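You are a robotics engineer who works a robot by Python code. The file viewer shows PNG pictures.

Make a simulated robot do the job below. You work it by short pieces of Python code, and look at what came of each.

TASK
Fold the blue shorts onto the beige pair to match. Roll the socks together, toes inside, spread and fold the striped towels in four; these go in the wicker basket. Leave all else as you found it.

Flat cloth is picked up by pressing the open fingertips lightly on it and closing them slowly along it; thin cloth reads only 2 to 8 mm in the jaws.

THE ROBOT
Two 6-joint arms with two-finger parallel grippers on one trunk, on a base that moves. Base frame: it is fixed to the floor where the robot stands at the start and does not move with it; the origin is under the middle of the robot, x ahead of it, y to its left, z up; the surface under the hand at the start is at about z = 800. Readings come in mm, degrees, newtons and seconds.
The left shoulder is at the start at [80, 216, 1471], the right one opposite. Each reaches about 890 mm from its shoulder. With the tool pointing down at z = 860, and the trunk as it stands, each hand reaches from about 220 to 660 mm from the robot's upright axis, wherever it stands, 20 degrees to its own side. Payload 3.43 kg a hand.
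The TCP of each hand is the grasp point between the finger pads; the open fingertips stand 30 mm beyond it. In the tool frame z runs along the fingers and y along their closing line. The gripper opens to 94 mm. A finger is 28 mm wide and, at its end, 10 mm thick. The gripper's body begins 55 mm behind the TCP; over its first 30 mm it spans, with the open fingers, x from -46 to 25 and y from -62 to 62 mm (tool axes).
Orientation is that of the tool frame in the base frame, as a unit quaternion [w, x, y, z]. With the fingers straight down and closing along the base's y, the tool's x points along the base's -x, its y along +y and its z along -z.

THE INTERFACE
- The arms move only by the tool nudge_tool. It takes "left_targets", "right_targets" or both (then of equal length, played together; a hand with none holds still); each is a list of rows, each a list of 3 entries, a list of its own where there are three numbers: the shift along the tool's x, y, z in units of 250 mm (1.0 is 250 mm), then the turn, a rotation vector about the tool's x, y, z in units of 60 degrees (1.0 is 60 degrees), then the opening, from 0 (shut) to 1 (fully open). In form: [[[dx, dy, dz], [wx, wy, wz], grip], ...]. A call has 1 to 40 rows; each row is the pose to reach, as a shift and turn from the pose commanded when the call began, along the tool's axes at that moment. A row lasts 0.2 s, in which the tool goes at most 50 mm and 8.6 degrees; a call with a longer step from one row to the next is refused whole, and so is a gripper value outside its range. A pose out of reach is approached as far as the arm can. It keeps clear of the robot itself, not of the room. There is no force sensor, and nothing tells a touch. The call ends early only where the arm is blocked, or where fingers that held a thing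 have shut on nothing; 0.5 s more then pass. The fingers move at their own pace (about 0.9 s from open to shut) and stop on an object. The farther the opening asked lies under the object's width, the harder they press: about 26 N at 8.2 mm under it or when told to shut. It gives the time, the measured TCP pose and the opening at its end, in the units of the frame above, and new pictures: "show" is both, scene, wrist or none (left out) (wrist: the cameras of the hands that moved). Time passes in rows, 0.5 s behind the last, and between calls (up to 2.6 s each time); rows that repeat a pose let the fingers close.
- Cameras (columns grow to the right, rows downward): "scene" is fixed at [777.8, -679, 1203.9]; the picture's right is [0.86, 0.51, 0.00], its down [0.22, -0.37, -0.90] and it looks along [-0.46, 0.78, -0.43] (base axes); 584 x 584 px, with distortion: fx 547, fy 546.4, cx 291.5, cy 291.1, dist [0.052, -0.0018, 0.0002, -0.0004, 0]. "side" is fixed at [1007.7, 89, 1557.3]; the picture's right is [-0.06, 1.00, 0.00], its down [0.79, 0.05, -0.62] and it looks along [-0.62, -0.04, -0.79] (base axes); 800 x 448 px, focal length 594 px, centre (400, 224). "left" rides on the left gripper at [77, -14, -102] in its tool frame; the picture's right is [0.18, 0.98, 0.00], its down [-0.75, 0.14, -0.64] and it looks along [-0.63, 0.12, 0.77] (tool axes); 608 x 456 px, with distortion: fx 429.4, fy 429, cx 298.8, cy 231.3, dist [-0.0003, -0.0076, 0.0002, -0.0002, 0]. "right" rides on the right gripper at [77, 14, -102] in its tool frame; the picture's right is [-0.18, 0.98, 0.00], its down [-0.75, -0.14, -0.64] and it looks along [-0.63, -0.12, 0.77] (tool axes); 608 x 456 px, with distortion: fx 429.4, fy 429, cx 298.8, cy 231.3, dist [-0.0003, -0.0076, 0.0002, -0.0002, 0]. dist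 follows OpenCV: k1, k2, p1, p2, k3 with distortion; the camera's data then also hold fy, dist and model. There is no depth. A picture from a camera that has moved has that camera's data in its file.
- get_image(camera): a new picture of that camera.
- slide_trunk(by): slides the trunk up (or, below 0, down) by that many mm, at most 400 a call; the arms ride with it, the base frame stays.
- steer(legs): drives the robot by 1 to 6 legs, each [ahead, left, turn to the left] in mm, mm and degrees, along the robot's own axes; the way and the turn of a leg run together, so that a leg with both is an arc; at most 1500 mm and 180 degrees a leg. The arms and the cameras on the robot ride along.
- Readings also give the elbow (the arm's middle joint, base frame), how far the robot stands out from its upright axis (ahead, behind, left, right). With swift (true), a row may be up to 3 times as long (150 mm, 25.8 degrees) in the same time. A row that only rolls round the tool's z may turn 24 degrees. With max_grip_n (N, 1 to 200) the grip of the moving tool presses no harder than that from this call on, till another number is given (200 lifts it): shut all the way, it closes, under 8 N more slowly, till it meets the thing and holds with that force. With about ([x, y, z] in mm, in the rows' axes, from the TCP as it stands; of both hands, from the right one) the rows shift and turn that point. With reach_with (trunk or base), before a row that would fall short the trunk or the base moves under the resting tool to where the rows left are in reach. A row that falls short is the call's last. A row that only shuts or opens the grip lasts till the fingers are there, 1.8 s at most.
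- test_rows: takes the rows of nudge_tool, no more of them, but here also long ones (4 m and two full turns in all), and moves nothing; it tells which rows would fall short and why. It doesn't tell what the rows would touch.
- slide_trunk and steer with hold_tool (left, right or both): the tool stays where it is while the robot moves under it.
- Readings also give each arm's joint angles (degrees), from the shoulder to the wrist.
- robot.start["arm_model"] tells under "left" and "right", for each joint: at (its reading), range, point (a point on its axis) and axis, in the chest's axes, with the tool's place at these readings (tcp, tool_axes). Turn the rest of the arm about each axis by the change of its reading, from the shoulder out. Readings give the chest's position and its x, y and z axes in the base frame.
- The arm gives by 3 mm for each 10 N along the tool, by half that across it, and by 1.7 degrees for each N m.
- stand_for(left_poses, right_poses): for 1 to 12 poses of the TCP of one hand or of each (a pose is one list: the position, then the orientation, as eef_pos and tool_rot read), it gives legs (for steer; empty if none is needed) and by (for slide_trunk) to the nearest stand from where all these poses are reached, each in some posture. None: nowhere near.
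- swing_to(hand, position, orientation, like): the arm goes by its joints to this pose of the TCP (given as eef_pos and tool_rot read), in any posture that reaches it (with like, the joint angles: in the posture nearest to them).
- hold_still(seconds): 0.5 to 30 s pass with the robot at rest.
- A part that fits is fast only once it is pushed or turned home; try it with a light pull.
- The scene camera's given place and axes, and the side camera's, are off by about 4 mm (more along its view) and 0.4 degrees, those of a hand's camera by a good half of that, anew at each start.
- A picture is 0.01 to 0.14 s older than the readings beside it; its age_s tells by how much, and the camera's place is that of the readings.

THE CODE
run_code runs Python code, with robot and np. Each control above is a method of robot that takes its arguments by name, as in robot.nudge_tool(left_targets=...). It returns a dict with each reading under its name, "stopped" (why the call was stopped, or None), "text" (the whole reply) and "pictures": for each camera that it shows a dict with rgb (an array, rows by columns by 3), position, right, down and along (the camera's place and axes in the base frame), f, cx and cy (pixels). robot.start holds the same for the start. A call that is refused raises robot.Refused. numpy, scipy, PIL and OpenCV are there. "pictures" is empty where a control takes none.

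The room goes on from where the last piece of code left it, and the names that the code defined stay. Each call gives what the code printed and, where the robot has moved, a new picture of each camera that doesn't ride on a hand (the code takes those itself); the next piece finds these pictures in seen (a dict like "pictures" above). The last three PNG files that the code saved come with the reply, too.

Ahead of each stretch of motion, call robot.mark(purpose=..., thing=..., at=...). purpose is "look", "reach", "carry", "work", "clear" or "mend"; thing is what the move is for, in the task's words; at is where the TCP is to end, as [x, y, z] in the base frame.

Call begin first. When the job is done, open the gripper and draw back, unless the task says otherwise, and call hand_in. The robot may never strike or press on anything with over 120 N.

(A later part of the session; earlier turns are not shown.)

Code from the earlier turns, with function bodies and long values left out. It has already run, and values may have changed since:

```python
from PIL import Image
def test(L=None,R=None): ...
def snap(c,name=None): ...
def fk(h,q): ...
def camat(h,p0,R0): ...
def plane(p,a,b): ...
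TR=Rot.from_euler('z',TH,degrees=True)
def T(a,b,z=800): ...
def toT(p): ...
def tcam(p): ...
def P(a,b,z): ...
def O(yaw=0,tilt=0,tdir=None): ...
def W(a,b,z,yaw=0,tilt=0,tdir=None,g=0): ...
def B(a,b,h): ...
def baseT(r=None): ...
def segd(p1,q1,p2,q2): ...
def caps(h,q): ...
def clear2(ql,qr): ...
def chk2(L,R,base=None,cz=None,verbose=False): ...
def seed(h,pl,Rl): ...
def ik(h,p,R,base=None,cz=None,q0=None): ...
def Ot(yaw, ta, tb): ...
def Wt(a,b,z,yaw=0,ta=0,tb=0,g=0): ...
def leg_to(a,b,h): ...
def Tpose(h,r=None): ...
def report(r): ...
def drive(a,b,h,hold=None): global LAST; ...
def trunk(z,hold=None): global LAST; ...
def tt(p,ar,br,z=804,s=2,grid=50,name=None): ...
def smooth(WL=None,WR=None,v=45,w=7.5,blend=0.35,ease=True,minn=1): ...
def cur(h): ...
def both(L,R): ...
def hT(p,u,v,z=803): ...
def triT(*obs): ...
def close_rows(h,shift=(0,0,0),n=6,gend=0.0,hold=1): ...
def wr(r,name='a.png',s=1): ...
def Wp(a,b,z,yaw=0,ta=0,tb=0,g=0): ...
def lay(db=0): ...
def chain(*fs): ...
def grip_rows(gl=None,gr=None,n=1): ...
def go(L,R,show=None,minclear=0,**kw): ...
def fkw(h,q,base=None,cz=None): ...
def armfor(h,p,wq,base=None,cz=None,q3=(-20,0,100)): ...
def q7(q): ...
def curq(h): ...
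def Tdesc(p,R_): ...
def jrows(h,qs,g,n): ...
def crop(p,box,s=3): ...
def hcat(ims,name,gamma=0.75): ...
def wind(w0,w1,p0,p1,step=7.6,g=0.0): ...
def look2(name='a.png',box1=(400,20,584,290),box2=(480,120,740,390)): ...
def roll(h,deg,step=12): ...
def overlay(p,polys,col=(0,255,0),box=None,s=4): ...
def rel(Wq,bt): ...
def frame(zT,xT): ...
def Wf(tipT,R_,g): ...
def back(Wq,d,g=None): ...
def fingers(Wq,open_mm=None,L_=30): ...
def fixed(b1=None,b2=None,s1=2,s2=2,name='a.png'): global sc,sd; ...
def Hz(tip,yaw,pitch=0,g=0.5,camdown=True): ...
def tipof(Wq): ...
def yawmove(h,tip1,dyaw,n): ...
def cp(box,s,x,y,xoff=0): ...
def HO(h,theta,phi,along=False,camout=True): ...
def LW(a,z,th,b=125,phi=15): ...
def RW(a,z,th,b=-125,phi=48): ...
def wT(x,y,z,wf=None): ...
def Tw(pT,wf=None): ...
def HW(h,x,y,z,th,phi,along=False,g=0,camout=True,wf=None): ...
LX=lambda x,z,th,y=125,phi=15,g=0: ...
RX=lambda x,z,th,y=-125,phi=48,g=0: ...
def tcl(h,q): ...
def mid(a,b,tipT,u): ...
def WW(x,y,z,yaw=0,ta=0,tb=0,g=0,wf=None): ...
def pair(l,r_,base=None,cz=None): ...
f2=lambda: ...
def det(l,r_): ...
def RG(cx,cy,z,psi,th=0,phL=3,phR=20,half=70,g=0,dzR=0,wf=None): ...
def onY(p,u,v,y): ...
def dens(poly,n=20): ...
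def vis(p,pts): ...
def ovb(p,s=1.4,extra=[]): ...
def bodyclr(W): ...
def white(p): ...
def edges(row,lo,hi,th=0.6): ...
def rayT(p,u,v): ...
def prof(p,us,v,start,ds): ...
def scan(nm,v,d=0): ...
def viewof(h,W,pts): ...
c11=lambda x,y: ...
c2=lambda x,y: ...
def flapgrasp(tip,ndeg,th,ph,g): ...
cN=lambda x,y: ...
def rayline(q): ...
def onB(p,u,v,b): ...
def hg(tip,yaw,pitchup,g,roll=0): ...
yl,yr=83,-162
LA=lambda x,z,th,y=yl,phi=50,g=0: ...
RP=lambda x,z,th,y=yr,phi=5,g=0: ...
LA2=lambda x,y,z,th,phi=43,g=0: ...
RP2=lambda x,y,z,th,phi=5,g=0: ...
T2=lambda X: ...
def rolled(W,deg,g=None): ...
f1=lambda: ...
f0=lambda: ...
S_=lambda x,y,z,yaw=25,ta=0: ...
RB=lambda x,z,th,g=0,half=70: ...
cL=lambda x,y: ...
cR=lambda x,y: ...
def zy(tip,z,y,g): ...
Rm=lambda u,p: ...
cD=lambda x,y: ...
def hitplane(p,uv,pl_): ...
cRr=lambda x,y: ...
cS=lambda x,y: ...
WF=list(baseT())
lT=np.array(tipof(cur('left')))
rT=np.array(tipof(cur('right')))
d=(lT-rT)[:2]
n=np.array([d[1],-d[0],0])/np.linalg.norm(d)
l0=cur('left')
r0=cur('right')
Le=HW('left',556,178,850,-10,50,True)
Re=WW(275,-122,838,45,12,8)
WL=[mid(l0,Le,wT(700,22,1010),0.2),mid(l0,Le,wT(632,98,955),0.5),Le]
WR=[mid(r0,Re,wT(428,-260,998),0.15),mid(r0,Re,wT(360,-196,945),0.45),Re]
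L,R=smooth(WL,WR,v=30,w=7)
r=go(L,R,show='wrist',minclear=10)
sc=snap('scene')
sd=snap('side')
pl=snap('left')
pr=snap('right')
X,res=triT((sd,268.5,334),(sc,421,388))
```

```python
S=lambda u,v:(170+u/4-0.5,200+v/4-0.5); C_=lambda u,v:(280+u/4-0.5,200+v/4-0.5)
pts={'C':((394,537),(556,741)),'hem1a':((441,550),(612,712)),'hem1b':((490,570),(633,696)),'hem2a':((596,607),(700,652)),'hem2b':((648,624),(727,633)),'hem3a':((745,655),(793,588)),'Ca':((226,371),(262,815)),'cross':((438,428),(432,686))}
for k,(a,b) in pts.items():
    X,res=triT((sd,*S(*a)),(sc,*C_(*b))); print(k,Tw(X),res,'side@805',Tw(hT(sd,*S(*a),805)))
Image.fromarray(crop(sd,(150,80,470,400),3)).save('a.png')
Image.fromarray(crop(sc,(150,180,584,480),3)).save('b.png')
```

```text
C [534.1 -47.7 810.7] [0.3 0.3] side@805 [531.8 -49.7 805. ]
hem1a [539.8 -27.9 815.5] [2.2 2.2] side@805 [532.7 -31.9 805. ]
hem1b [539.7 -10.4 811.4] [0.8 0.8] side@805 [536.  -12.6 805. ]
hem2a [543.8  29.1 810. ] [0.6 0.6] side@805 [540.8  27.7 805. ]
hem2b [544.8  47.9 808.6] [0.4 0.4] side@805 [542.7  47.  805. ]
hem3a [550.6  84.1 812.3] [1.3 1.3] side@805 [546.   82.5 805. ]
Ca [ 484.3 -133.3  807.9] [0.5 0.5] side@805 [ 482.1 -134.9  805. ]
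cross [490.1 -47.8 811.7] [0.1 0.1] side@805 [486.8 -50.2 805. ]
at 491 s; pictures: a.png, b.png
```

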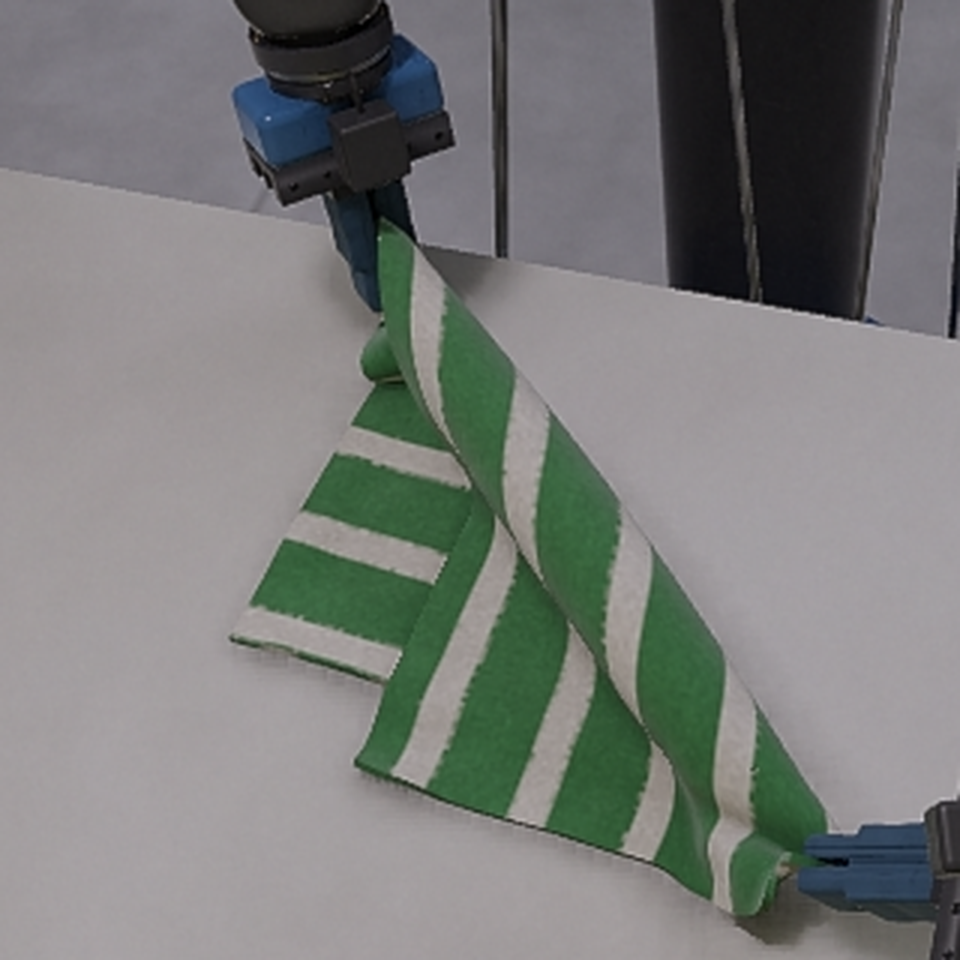

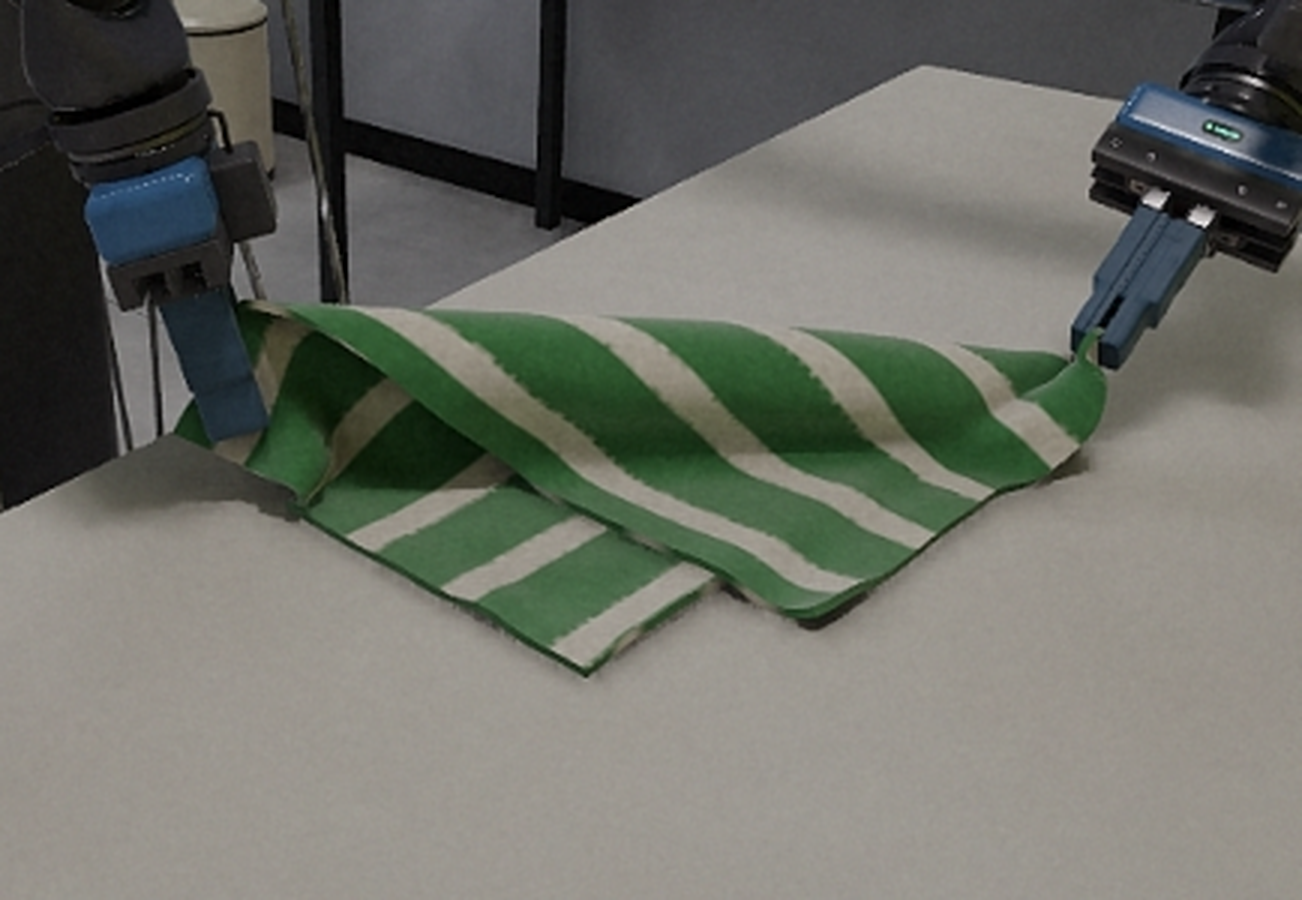

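```python
L0=cur('left')
for tb in (0,5,10):
  for ta in (0,4,8):
    Wg=WW(521,-28,801.5,83.5,ta,tb,0.42)
    print(ta,tb,pair(L0,Wg),det(L0,Wg))
```

```text
0 0 L[ 16  36  32  45 -93  71] e0 m22 R[-23  21  64   0 -85 -60] e0 m30 clr[151.  69.] [(151, 'fing', 'wrist'), (156, 'fing', 'body'), (177, 'fing', 'fing')]
4 0 L[ 16  36  32  45 -93  71] e0 m22 R[-24  18  68  -2 -83 -60] e0 m32 clr[153.  68.] [(153, 'fing', 'wrist'), (157, 'fing', 'body'), (177, 'fing', 'fing')]
8 0 L[ 16  36  32  45 -93  71] e0 m22 R[-25  16  71  -3 -80 -58] e0 m35 clr[154.  67.] [(154, 'fing', 'wrist'), (158, 'fing', 'body'), (178, 'fing', 'fing')]
0 5 L[ 16  36  32  45 -93  71] e0 m22 R[-21  20  66   5 -84 -63] e0 m31 clr[160.  71.] [(160, 'fing', 'wrist'), (165, 'fing', 'body'), (181, 'fing', 'fing')]
4 5 L[ 16  36  32  45 -93  71] e0 m22 R[-21  17  70   3 -81 -62] e0 m34 clr[161.  69.] [(161, 'fing', 'wrist'), (166, 'fing', 'body'), (181, 'fing', 'fing')]
8 5 L[ 16  36  32  45 -93  71] e0 m22 R[-22  14  73   2 -78 -61] e0 m37 clr[162.  68.] [(162, 'fing', 'wrist'), (167, 'fing', 'body'), (181, 'fing', 'fing')]
0 10 L[ 16  36  32  45 -93  71] e0 m22 R[-18  19  67  10 -83 -66] e0 m32 clr[168.  72.] [(168, 'fing', 'wrist'), (174, 'fing', 'body'), (183, 'fing', 'fing')]
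4 10 L[ 16  36  32  45 -93  71] e0 m22 R[-19  16  71   8 -80 -65] e0 m35 clr[169.  71.] [(169, 'fing', 'wrist'), (175, 'fing', 'body'), (183, 'fing', 'fing')]
8 10 L[ 16  36  32  45 -93  71] e0 m22 R[-20  13  74   7 -77 -65] e0 m38 clr[170.  69.] [(170, 'fing', 'wrist'), (176, 'fing', 'body'), (183, 'fing', 'fing')]
at 491 s; pictures: none, as the robot has not moved
```

```python
a=cur('right'); g0=0.44
robot.mark(purpose='clear',thing='green striped towel',at=list(back(a,70)[0]))
R=[(a[0],a[1],g0)]
r=go(None,R)
Wpre=WW(521,-30,845,83.5,0,0,g0)
robot.mark(purpose='reach',thing='green striped towel, second corner',at=list(WW(521,-30,801.5,83.5,0,0,g0)[0]))
_,R=smooth(None,[WW(272,-128,915,48,10,6,g0),WW(470,-55,915,76,3,2,g0),Wpre],v=45,blend=0.45)
r=go(None,R,show='wrist')
pr=r['pictures']['right']; sc=snap('scene');sd=snap('side')
Image.fromarray(crop(sd,(150,150,470,448),3)).save('a.png')
Image.fromarray(crop(sc,(200,180,584,480),3)).save('b.png')
Wg=WW(521,-30,801.5,83.5,0,0,g0)
Image.fromarray(overlay(pr,fingers(Wg),(255,0,0),(0,0,608,330),2)).save('c.png')
```

```text
1 rows {'err': 0.1, 'marg': 22.0, 'arm': 315.2, 'trunk': 72.6, 'elbz': 1097.7} every row is in reach
left T[662.5 241.9 869.5] z-axis [-0.11, -0.76, -0.64] y-axis [-0.98, -0.01, 0.17] grip 2.8 err [-0.7 -1.4  0.5] j [16, 35, 34, 45, -94, 72]
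right T[374.3 -87.1 867.4] z-axis [0.21, 0.14, -0.97] y-axis [-0.7, 0.71, -0.05] grip 41.2 err [-0.1 -1.8  0.3] j [-22, -32, 123, 3, -76, -23]
t 492.0 baseT [105.   39.4   0.3] chest z 1425.1 stopped None
10 rows {'err': 0.1, 'marg': 8.3, 'arm': 166.0, 'trunk': 67.0, 'elbz': 1061.3} every row is in reach
left T[662.9 242.  869.4] z-axis [-0.11, -0.76, -0.64] y-axis [-0.98, -0.0, 0.18] grip 2.8 err [-0.3 -1.3  0.4] j [16, 35, 34, 45, -94, 72]
right T[626.   10.9 874.9] z-axis [-0.0, 0.01, -1.0] y-axis [-0.99, 0.11, 0.0] grip 41.2 err [-0.2 -1.2 -0.1] j [-23, 20, 74, 0, -94, -61]
t 494.4 baseT [105.   39.4   0.3] chest z 1425.1 stopped None
at 494 s; pictures: scene, side, a.png, b.png, c.png
```

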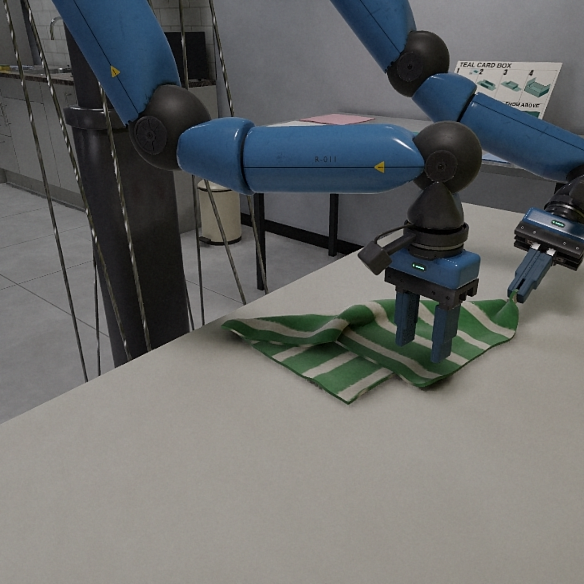

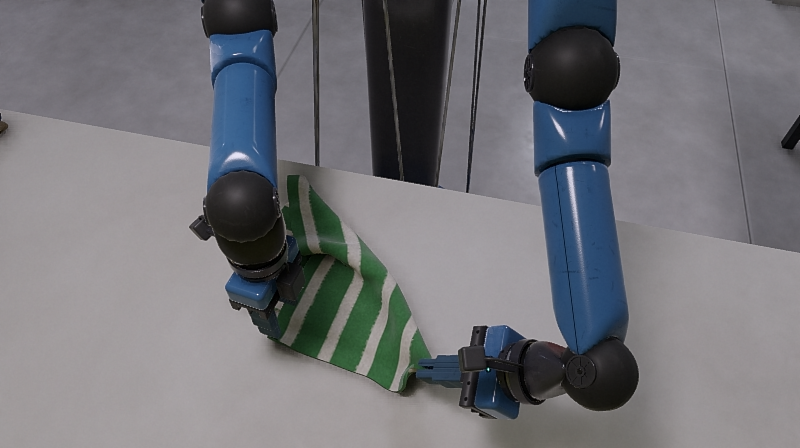

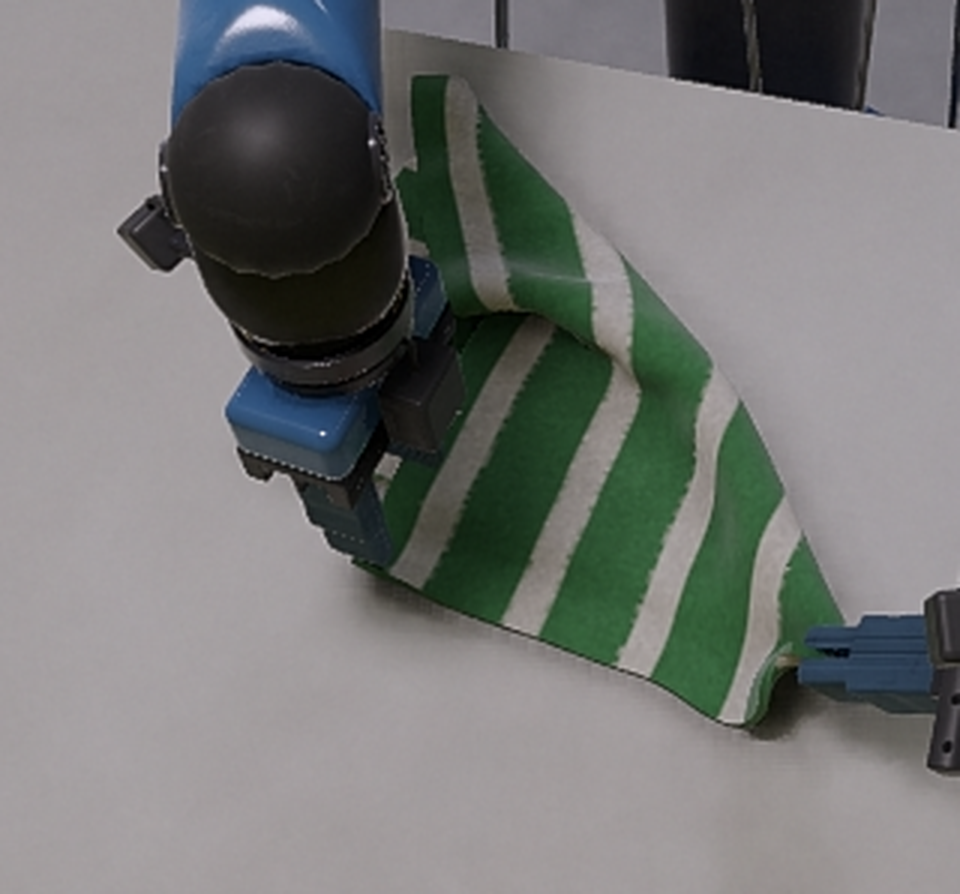

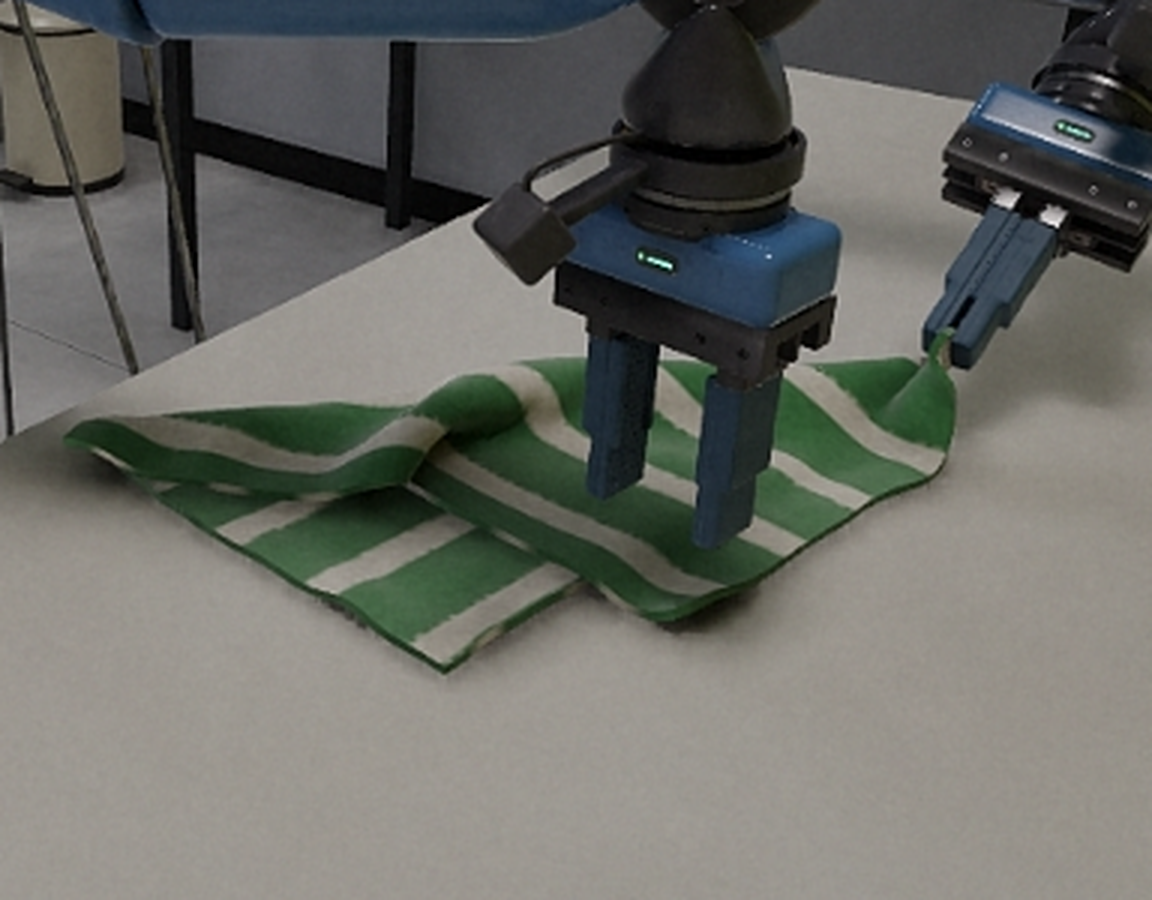

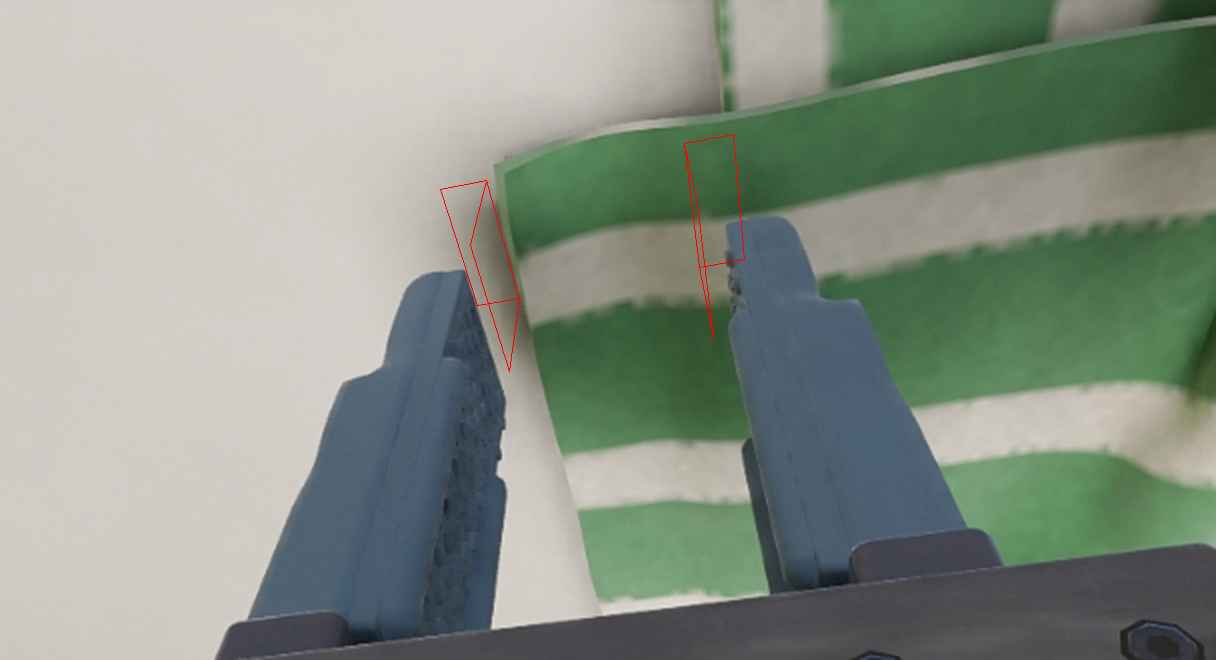

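```python
Wg=WW(527,-30.5,801.5,84.5,0,0,g0)
robot.mark(purpose='reach',thing='green striped towel, second corner',at=list(Wg[0]))
L,R=chain(lambda:smooth(None,[WW(527,-30.5,818,84.5,0,0,g0),Wg],v=18),lambda:(None,close_rows('right',(0,0,0),n=7,hold=2)))
r=go(None,R,show='wrist')
pr=r['pictures']['right']; sc=snap('scene')
hcat([crop(pr,(130,0,480,300),2),crop(sc,(340,300,500,420),5)],'a.png',0.8)
```

```text
13 rows {'err': 0.1, 'marg': 22.0, 'arm': 153.0, 'trunk': 69.4, 'elbz': 1098.8} every row is in reach
left T[662.  242.  870.1] z-axis [-0.11, -0.76, -0.64] y-axis [-0.98, -0.0, 0.17] grip 2.8 err [-1.3 -1.4  1.1] j [16, 35, 34, 45, -94, 72]
right T[631.8  11.5 834.6] z-axis [-0.0, -0.0, -1.0] y-axis [-1.0, 0.09, 0.0] grip 3.2 err [-0.4 -0.2  3.1] j [-22, 22, 63, 0, -85, -62]
t 498.9 baseT [104.9  39.4   0.3] chest z 1425.1 stopped None
at 499 s; pictures: scene, side, a.png
```

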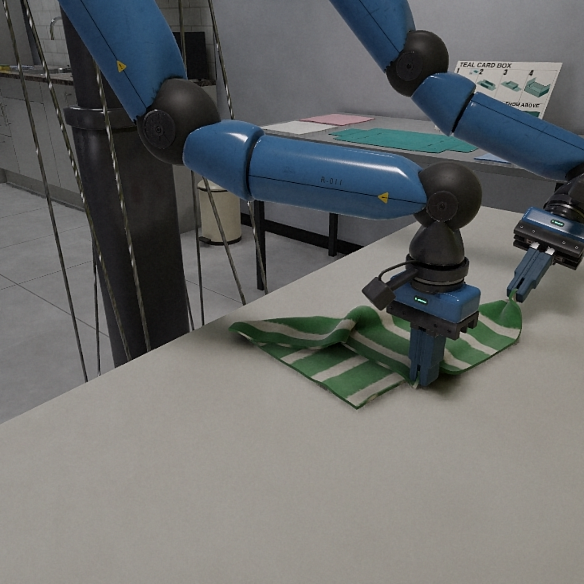

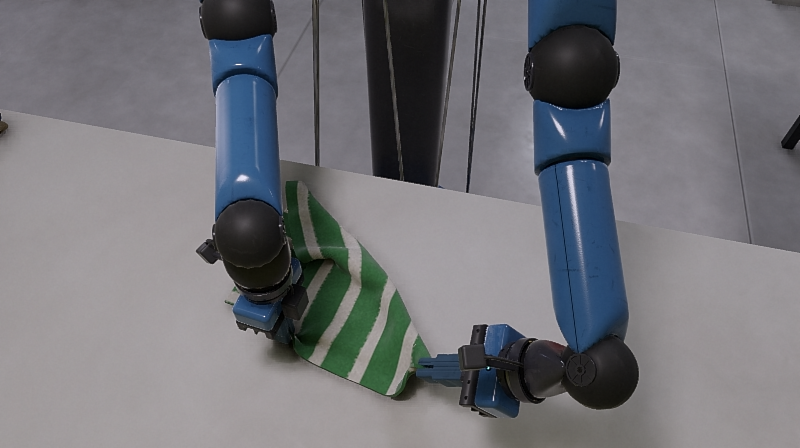

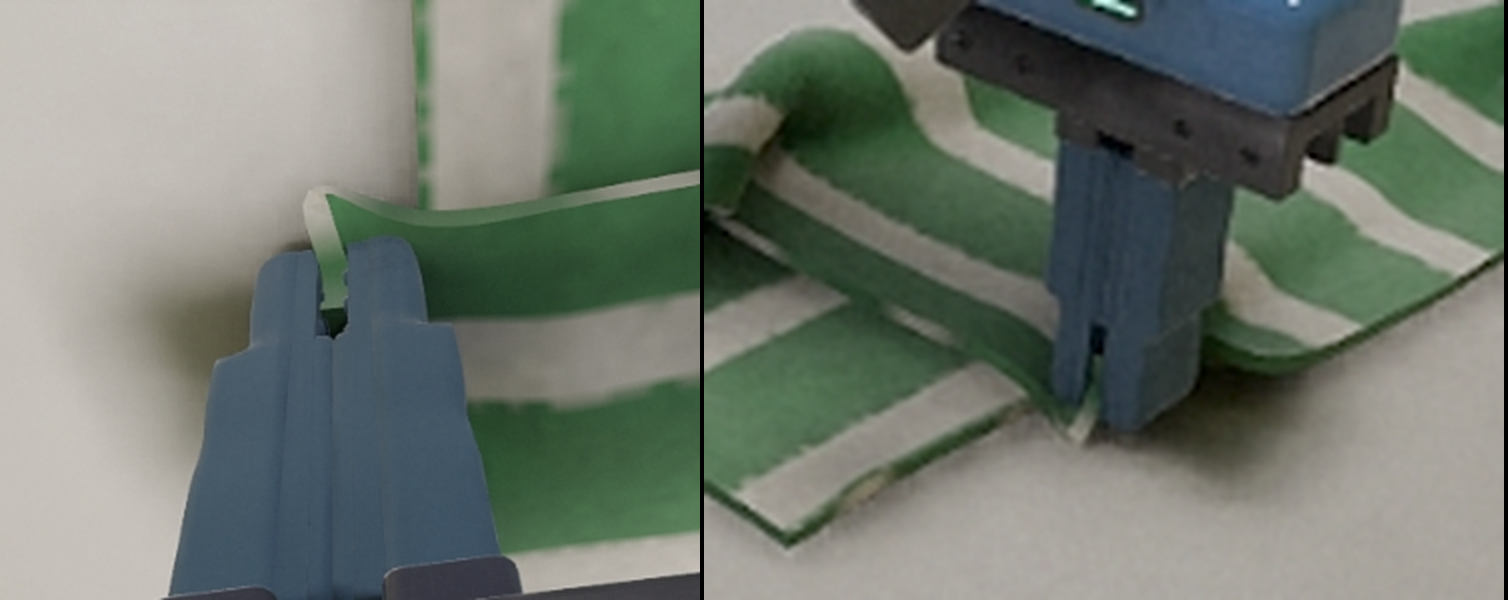

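```python
for yl_,yr_ in((130,-110),(115,-125)):
    print(yl_,yr_)
    for l,r_ in [(LA(640,1190,44,yl_,60),RP(640,1190,46,yr_)),(LA(630,1165,43,yl_,60),RP(630,1165,44,yr_)),(LA(540,1110,38,yl_,60),RP(540,1115,38,yr_)),(LA(335,900,25,yl_,50),RP(335,905,25,yr_)),
      (LA(270,826,16,yl_,45),RP(268,826,20,yr_)),(LA(255,826,16,yl_,45),RP(255,826,20,yr_)),(LA(245,826,16,yl_,45),RP(245,826,20,yr_)),(LA(430,925,5,yl_,50),RP(430,925,5,yr_)),(LA(575,824,-10,yl_,42),RP(575,824,-10,yr_)),(LA(590,824,-10,yl_,42),RP(590,824,-10,yr_)),(LA(590,824,-10,yl_,50),RP(590,824,-15,yr_))]:
        print(Tw(tipof(l)).round(),pair(l,r_))
```

```text
130 -110
[ 640.  130. 1190.] L[ 14  29  95  68 -95  76] e0 m20 R[-12  25 120  -4 -99 -82] e0 m16 clr[204.  79.]
[ 630.  130. 1165.] L[ 14  26  95  68 -95  75] e0 m20 R[-12  23 120  -4 -98 -82] e0 m17 clr[204.  78.]
[ 540.  130. 1110.] L[ 17  12 108  68 -99  76] e0 m16 R[ -15   10  131   -4 -103  -79] e0 m12 clr[206.  71.]
[335. 130. 900.] L[ 26 -22 112  54 -95  54] e0 m20 R[-29 -29 130  -7 -77 -62] e0 m17 clr[204.   9.]
[270. 130. 826.] L[ 29 -28 106  45 -92  50] e0 m23 R[-38 -35 121  -9 -67 -51] e0 m26 clr[202.  -8.]
[255. 130. 826.] L[ 32 -30 107  45 -93  47] e0 m22 R[-42 -36 121 -10 -67 -47] e0 m26 clr[202. -18.]
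[245. 130. 826.] L[ 34 -31 108  44 -94  45] e0 m21 R[-45 -38 122 -11 -67 -43] e0 m25 clr[202. -25.]
[430. 130. 925.] L[  16   -1  100   51 -105   83] e0 m10 R[ -14    0  114    4 -108  -74] e0 m7 clr[203.  68.]
[575. 130. 824.] L[  8  41  20  41 -81  72] e0 m18 R[ -9  35  45   7 -89 -81] e0 m26 clr[202.  83.]
[590. 130. 824.] L[  7  40  25  40 -83  75] e10 m23 R[ -9  40  36   6 -85 -82] e0 m30 clr[200.  85.]
[590. 130. 824.] L[ 10  38  27  46 -86  72] e25 m25 R[ -8  53   9   7 -75 -84] e4 m7 clr[201.  88.]
115 -125
[ 640.  115. 1190.] L[ 12  29  96  67 -94  77] e0 m21 R[-10  25 120  -2 -99 -83] e0 m16 clr[204.  80.]
[ 630.  115. 1165.] L[ 12  26  96  67 -94  76] e0 m21 R[-10  22 120  -2 -98 -83] e0 m17 clr[204.  79.]
[ 540.  115. 1110.] L[ 15  11 108  68 -97  77] e0 m18 R[ -13   10  132   -3 -103  -81] e0 m12 clr[206.  72.]
[335. 115. 900.] L[ 23 -23 113  54 -92  56] e0 m23 R[-24 -30 131  -5 -76 -67] e0 m16 clr[204.  13.]
[270. 115. 826.] L[ 24 -29 107  46 -88  53] e0 m27 R[-33 -36 121  -7 -66 -56] e0 m26 clr[202.   2.]
[255. 115. 826.] L[ 27 -31 108  46 -89  50] e0 m26 R[-36 -38 122  -8 -65 -52] e0 m25 clr[202.  -6.]
[245. 115. 826.] L[ 29 -32 108  46 -90  49] e0 m25 R[-39 -39 122  -9 -65 -49] e0 m25 clr[202. -12.]
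[430. 115. 925.] L[  13   -2  101   51 -103   85] e0 m12 R[ -12   -1  115    4 -108  -77] e0 m7 clr[203.  68.]
[575. 115. 824.] L[  6  40  23  41 -81  74] e0 m21 R[ -7  34  46   6 -89 -83] e0 m26 clr[202.  84.]
[590. 115. 824.] L[  6  43  19  41 -80  74] e9 m17 R[ -7  39  37   6 -86 -83] e0 m29 clr[201.  86.]
[590. 115. 824.] L[  8  37  27  47 -85  73] e23 m25 R[ -7  51  12   7 -77 -85] e2 m10 clr[202.  88.]
at 499 s; pictures: none, as the robot has not moved
```

```python
yl_,yr_=125,-115
for l,r_ in [(LA(620,1190,44,yl_,60),RP(620,1190,46,yr_)),(LA(520,1110,38,yl_,60),RP(520,1115,38,yr_)),(LA(420,1000,25,yl_,55),RP(420,1000,25,yr_)),(LA(420,1000,20,yl_,55),RP(420,1000,20,yr_)),(LA(325,900,12,yl_,50),RP(325,900,10,yr_)),(LA(325,900,8,yl_,50),RP(325,900,5,yr_)),
      (LA(250,830,0,yl_,45),RP(250,830,0,yr_)),(LA(250,830,5,yl_,45),RP(250,830,3,yr_)),(LA(240,830,0,yl_,45),RP(240,830,-3,yr_)),(LA(240,830,-5,yl_,45),RP(240,830,-6,yr_)),(LA(240,830,0,yl_,55),RP(240,830,0,yr_,12)),(LA(320,890,3,yl_,50),RP(320,890,3,yr_)),(LA(410,925,5,yl_,50),RP(410,925,5,yr_)),(LA(570,824,-10,yl_,42),RP(570,824,-10,yr_)),(LA(570,824,-5,yl_,50),RP(570,824,-15,yr_))]:
    print(Tw(tipof(l)).round(),pair(l,r_))
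```

```text
[ 620.  125. 1190.] L[ 14  26 100  68 -96  78] e0 m19 R[ -12   23  124   -4 -101  -82] e0 m14 clr[204.  78.]
[ 520.  125. 1110.] L[  17    9  112   69 -100   77] e0 m15 R[ -15    7  135   -4 -104  -79] e0 m11 clr[206.  70.]
[ 420.  125. 1000.] L[  20   -8  115   61 -102   74] e0 m13 R[-18 -10 135  -3 -99 -74] e0 m12 clr[204.  60.]
[ 420.  125. 1000.] L[  19   -6  115   60 -104   79] e0 m11 R[ -17   -7  133   -1 -106  -74] e0 m9 clr[204.  66.]
[325. 125. 900.] L[  23  -20  112   51 -101   68] e0 m14 R[-21 -21 128   1 -96 -69] e0 m19 clr[203.  21.]
[325. 125. 900.] L[  22  -18  111   50 -104   72] e0 m11 R[ -20  -18  126    3 -102  -70] e0 m13 clr[203.  27.]
[250. 125. 830.] L[  24  -25  106   41 -100   66] e0 m15 R[-25 -27 120   5 -91 -65] e0 m24 clr[202.   7.]
[250. 125. 830.] L[ 26 -27 107  42 -97  61] e0 m18 R[-27 -29 121   3 -87 -63] e0 m26 clr[202.   0.]
[240. 125. 830.] L[  25  -27  107   41 -100   65] e0 m15 R[-25 -27 119   6 -94 -65] e0 m21 clr[202.   2.]
[240. 125. 830.] L[  23  -25  106   40 -103   70] e0 m12 R[-23 -25 118   7 -97 -66] e0 m18 clr[202.   9.]
[240. 125. 830.] L[  32  -23   99   46 -107   59] e0 m8 R[-18 -30 121  11 -87 -72] e0 m26 clr[210.  -4.]
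[320. 125. 890.] L[  21  -17  109   49 -105   75] e0 m10 R[ -19  -17  124    4 -102  -70] e0 m13 clr[203.  31.]
[410. 125. 925.] L[  16   -4  103   51 -105   83] e0 m10 R[ -14   -3  118    4 -108  -74] e0 m7 clr[203.  67.]
[570. 125. 824.] L[  7  38  27  41 -84  75] e0 m25 R[ -9  33  47   6 -90 -82] e0 m25 clr[202.  83.]
[570. 125. 824.] L[ 10  38  22  49 -81  65] e0 m20 R[ -8  40  35   7 -89 -82] e0 m26 clr[203.  85.]
at 499 s; pictures: none, as the robot has not moved
```

```python
Lfar=LA(500,1000,20,250,40); Rfar=RP(500,1000,20,-300)
for nm,l,r_ in [('purple L',LA(296,826,16,83,43),Rfar),('purple R',Lfar,RP(268,826,20,-162)),('Cd',Lfar,WW(275,-122,838,45,12,8)),
   ('L',LA(255,830,0,120,42),Rfar),('R',Lfar,RP(255,830,0,-120)),('L',LA(255,830,0,120,36),Rfar),('R',Lfar,RP(255,830,0,-120,0)),('L',LA(255,830,5,120,42),Rfar),('R',Lfar,RP(255,830,-4,-120,0))]:
    print(nm,pair(l,r_))
WL=[LA(575,930,5,165,55),LA(620,1190,44,122,60),LA(612,1165,43,122,60),LA(520,1105,36,122,60),LA(330,900,8,122,50),LA(255,830,2,122,43)]
WR=[RP(550,905,10,-55),RP(620,1190,46,-118),RP(612,1165,44,-118),RP(520,1108,36,-118),RP(330,900,5,-118,2),RP(255,830,-2,-118,0)]
L,R=smooth(WL,WR); print(len(L),chk2(L,R)); test(L,R);
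```

```text
purple L L[  9 -27 107  46 -77  64] e0 m38 R[  17    6  119   11 -107 -103] e0 m8 clr[299.  37.]
purple R L[  27   10  104   48 -110   74] e0 m5 R[-17 -39 122  -1 -63 -74] e0 m25 clr[315.  71.]
Cd L[  27   10  104   48 -110   74] e0 m5 R[-23 -32 123   3 -77 -23] e0 m24 clr[297.  73.]
L L[ 19 -26 108  39 -97  70] e0 m18 R[  17    6  119   11 -107 -103] e0 m8 clr[311.  16.]
R L[  27   10  104   48 -110   74] e0 m5 R[-23 -26 119   5 -91 -67] e0 m24 clr[301.  71.]
L L[ 14 -27 112  35 -94  76] e0 m21 R[  17    6  119   11 -107 -103] e0 m8 clr[314.  28.]
R L[  27   10  104   48 -110   74] e0 m5 R[-29 -25 119   0 -94 -61] e0 m21 clr[281.  72.]
L L[ 21 -28 109  40 -94  65] e0 m21 R[  17    6  119   11 -107 -103] e0 m8 clr[309.  11.]
R L[  27   10  104   48 -110   74] e0 m5 R[-27 -23 117   2 -98 -63] e0 m17 clr[285.  72.]
22 {'err': 0.1, 'marg': 8.3, 'arm': 158.1, 'trunk': 11.2, 'elbz': 1061.0}
left hand would fall short: row 22 (row 22: the arm would meet the robot's body; short by 21.0 mm and 2.0 degrees; the last pose is in reach with the trunk moved by 50.0 mm; with reach_with the robot looks for a place from which the rows are in reach)
at 499 s; pictures: scene, side
```

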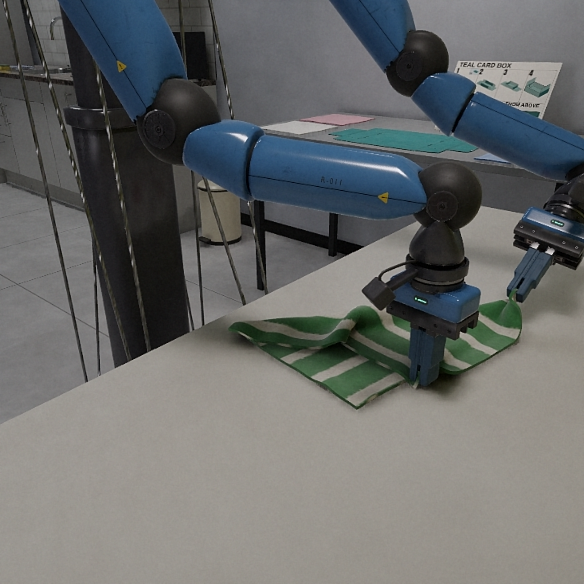

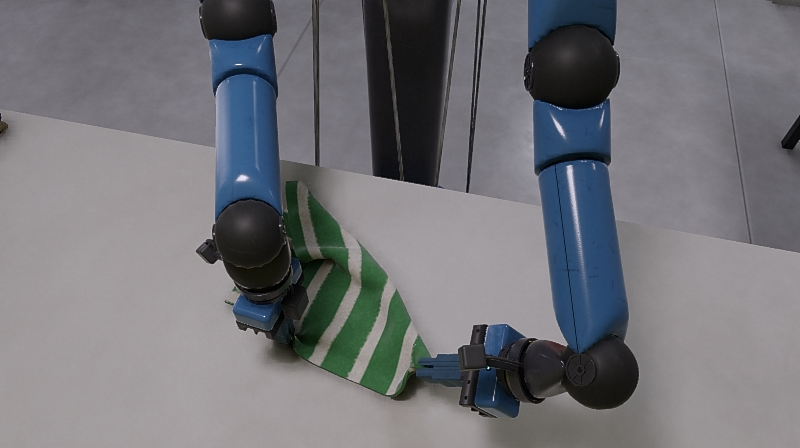

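```python
WL=[LA(575,930,5,165,55),LA(620,1190,44,126,60),LA(612,1165,43,126,60),LA(520,1105,36,121,60),LA(335,905,8,110,47),LA(256,830,-3,105,39)]
WR=[RP(550,905,10,-55),RP(630,1190,46,-114),RP(622,1165,44,-114),RP(530,1108,36,-119),RP(345,905,8,-130,5),RP(266,830,3,-135,5)]
L,R=smooth(WL,WR); print(len(L),chk2(L,R)); test(L,R);
print([round(np.linalg.norm(tipof(a)-tipof(b))) for a,b in zip(L,R)])
```

```text
22 {'err': 0.1, 'marg': 9.6, 'arm': 158.1, 'trunk': 30.6, 'elbz': 1061.0}
every row is in reach
[217, 220, 223, 225, 227, 229, 232, 235, 238, 240, 240, 240, 240, 240, 240, 240, 240, 240, 240, 240, 240, 240]
at 499 s; pictures: scene, side
```

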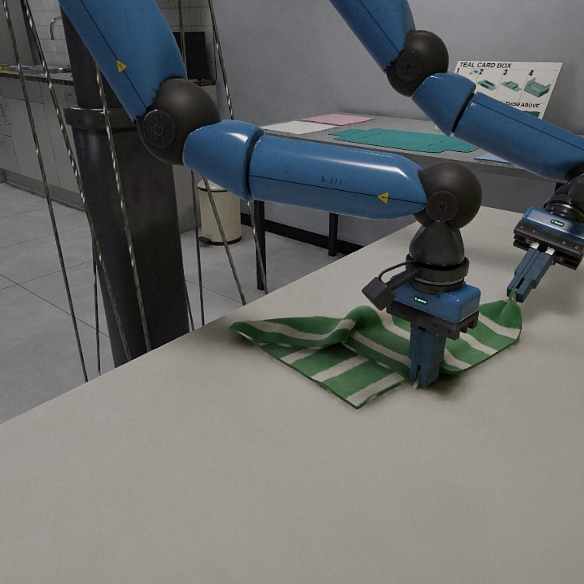

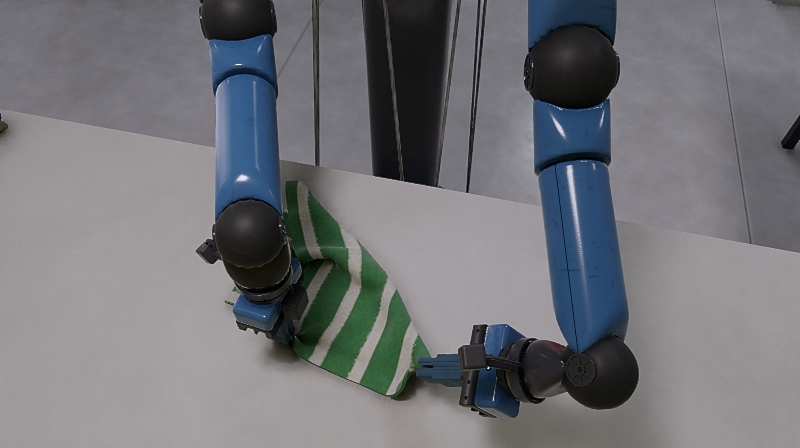

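```python
WL=[LA(570,915,0,168,53),LA(622,1195,44,125,62)]
WR=[RP(548,895,8,-50),RP(630,1195,46,-113)]
robot.mark(purpose='work',thing='green striped towel: lift and spread',at=list(WR[-1][0]))
L,R=smooth(WL,WR,v=42); r=go(L,R,show='wrist')
wr(r,'c.png'); sc=snap('scene'); sd=snap('side')
Image.fromarray(crop(sc,(300,0,584,450),2)).save('a.png')
```

```text
11 rows {'err': 0.1, 'marg': 13.2, 'arm': 157.9, 'trunk': 70.2, 'elbz': 1087.6} every row is in reach
left T[ 716.4  192.1 1205.6] z-axis [0.33, -0.88, -0.34] y-axis [-0.72, 0.0, -0.69] grip 2.8 err [ 0.  -2.   0.5] j [14, 27, 98, 70, -97, 78]
right T[ 714.  -75. 1216.] z-axis [0.71, 0.1, -0.69] y-axis [-0.7, -0.0, -0.72] grip 2.8 err [-0.1 -1.9  0.2] j [-12, 25, 122, -3, -101, -82]
t 501.7 baseT [104.9  39.4   0.3] chest z 1425.1 stopped None
at 502 s; pictures: scene, side, c.png, a.png
```

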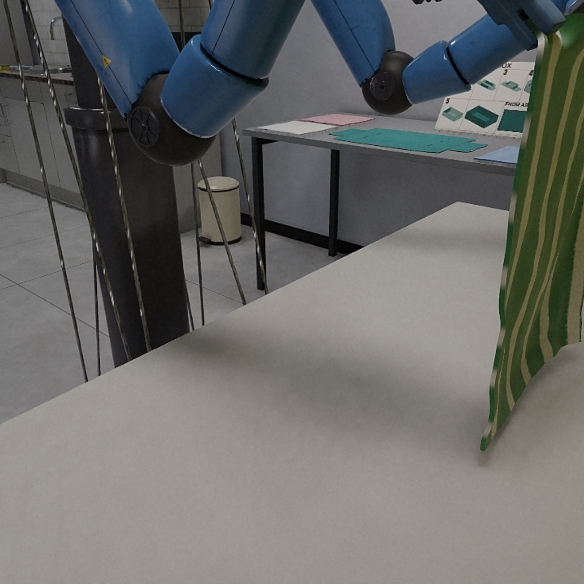

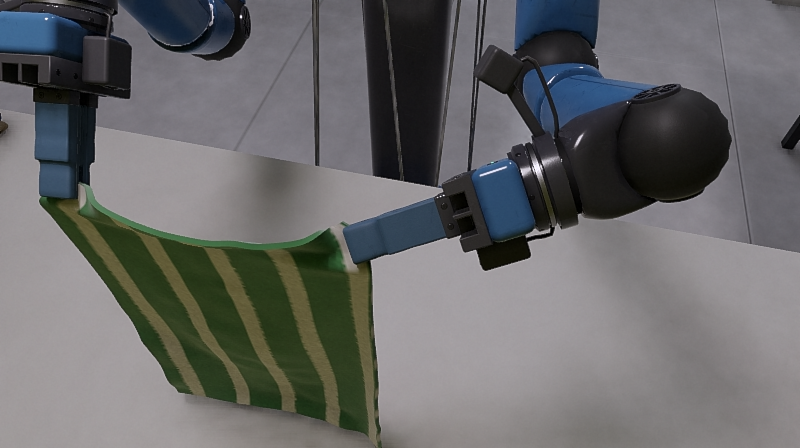

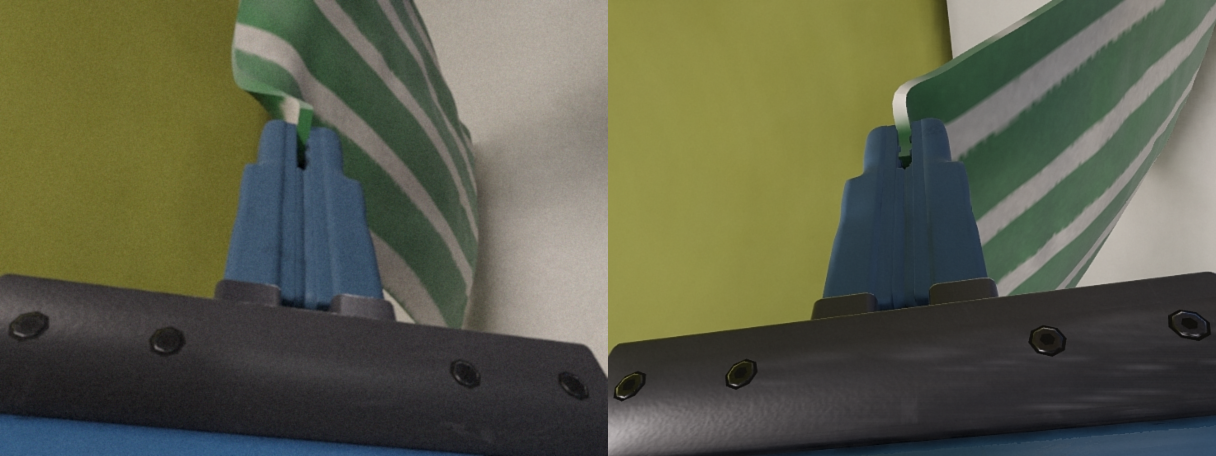

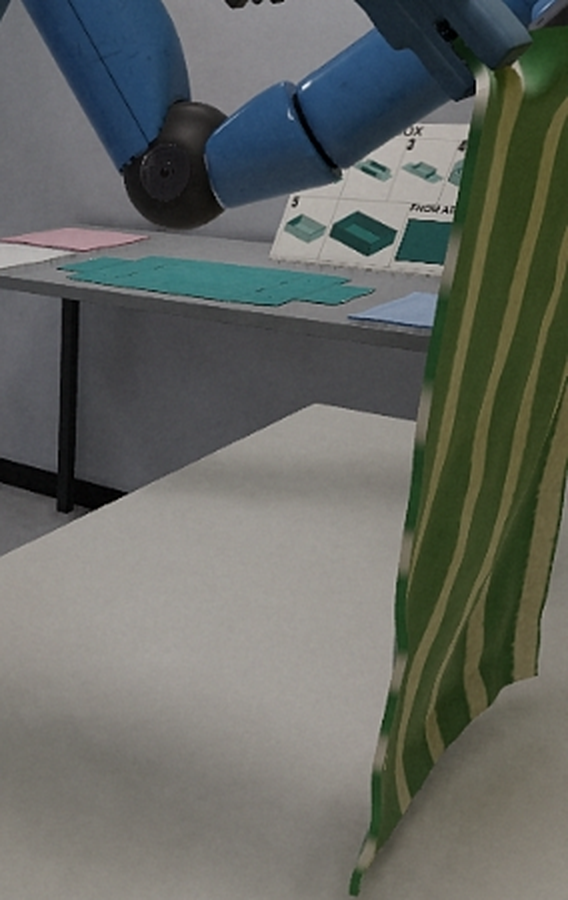

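```python
Image.fromarray(crop(sd,(150,350,420,448),4)).save('a.png')
Image.fromarray(crop(sc,(450,310,584,470),5)).save('b.png')
for a,b in [((180,392),(483,450)),((381,447),(582,342))]:
    X,res=triT((sd,*a),(sc,*b)); print(Tw(X),res)
```

```text
[ 644.4 -122.7  823.5] [0.1 0.1]
[658.1 147.1 834.1] [2.9 2.9]
at 502 s; pictures: a.png, b.png
```

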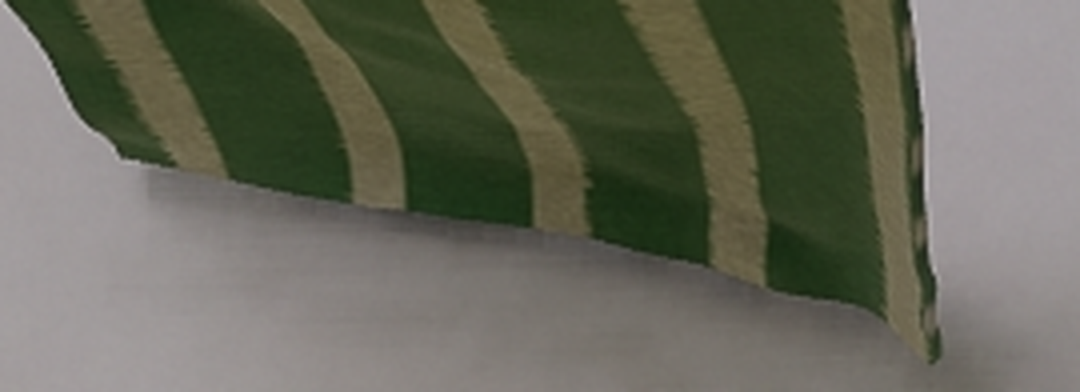

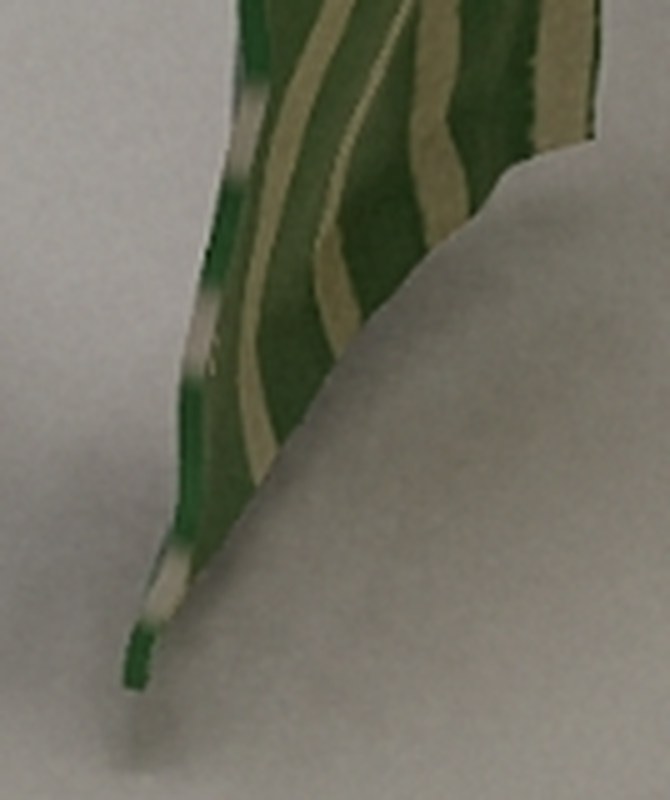

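```python
WL=[LA(616,1165,43,127,61),LA(520,1108,36,123,60),LA(335,905,8,111,47),LA(256,830,-3,106,39)]
WR=[RP(625,1169,44,-117),RP(530,1112,36,-122),RP(345,905,8,-134,5),RP(266,830,3,-139,5)]
robot.mark(purpose='work',thing='green striped towel: spread flat',at=list(WR[-1][0]))
L,R=smooth(WL,WR,v=36); r=go(L,R,show='wrist')
wr(r,'c.png'); sc=snap('scene'); sd=snap('side')
Image.fromarray(crop(sc,(150,200,584,500),3)).save('a.png')
Image.fromarray(crop(sd,(150,100,520,448),3)).save('b.png')
```

```text
16 rows {'err': 0.1, 'marg': 8.9, 'arm': 204.3, 'trunk': 30.0, 'elbz': 1061.1} every row is in reach
left T[360.2 164.  853.2] z-axis [-0.04, -0.63, -0.78] y-axis [-1.0, -0.01, 0.05] grip 2.8 err [-1.4 -1.7 -0.1] j [11, -26, 110, 38, -94, 79]
right T[ 369.2 -101.8  859.8] z-axis [0.06, 0.09, -0.99] y-axis [-1.0, -0.01, -0.06] grip 2.8 err [-1. -1. -0.] j [-18, -28, 120, 4, -88, -73]
t 506.2 baseT [104.9  39.4   0.3] chest z 1425.1 stopped None
at 506 s; pictures: scene, side, c.png, a.png, b.png
```

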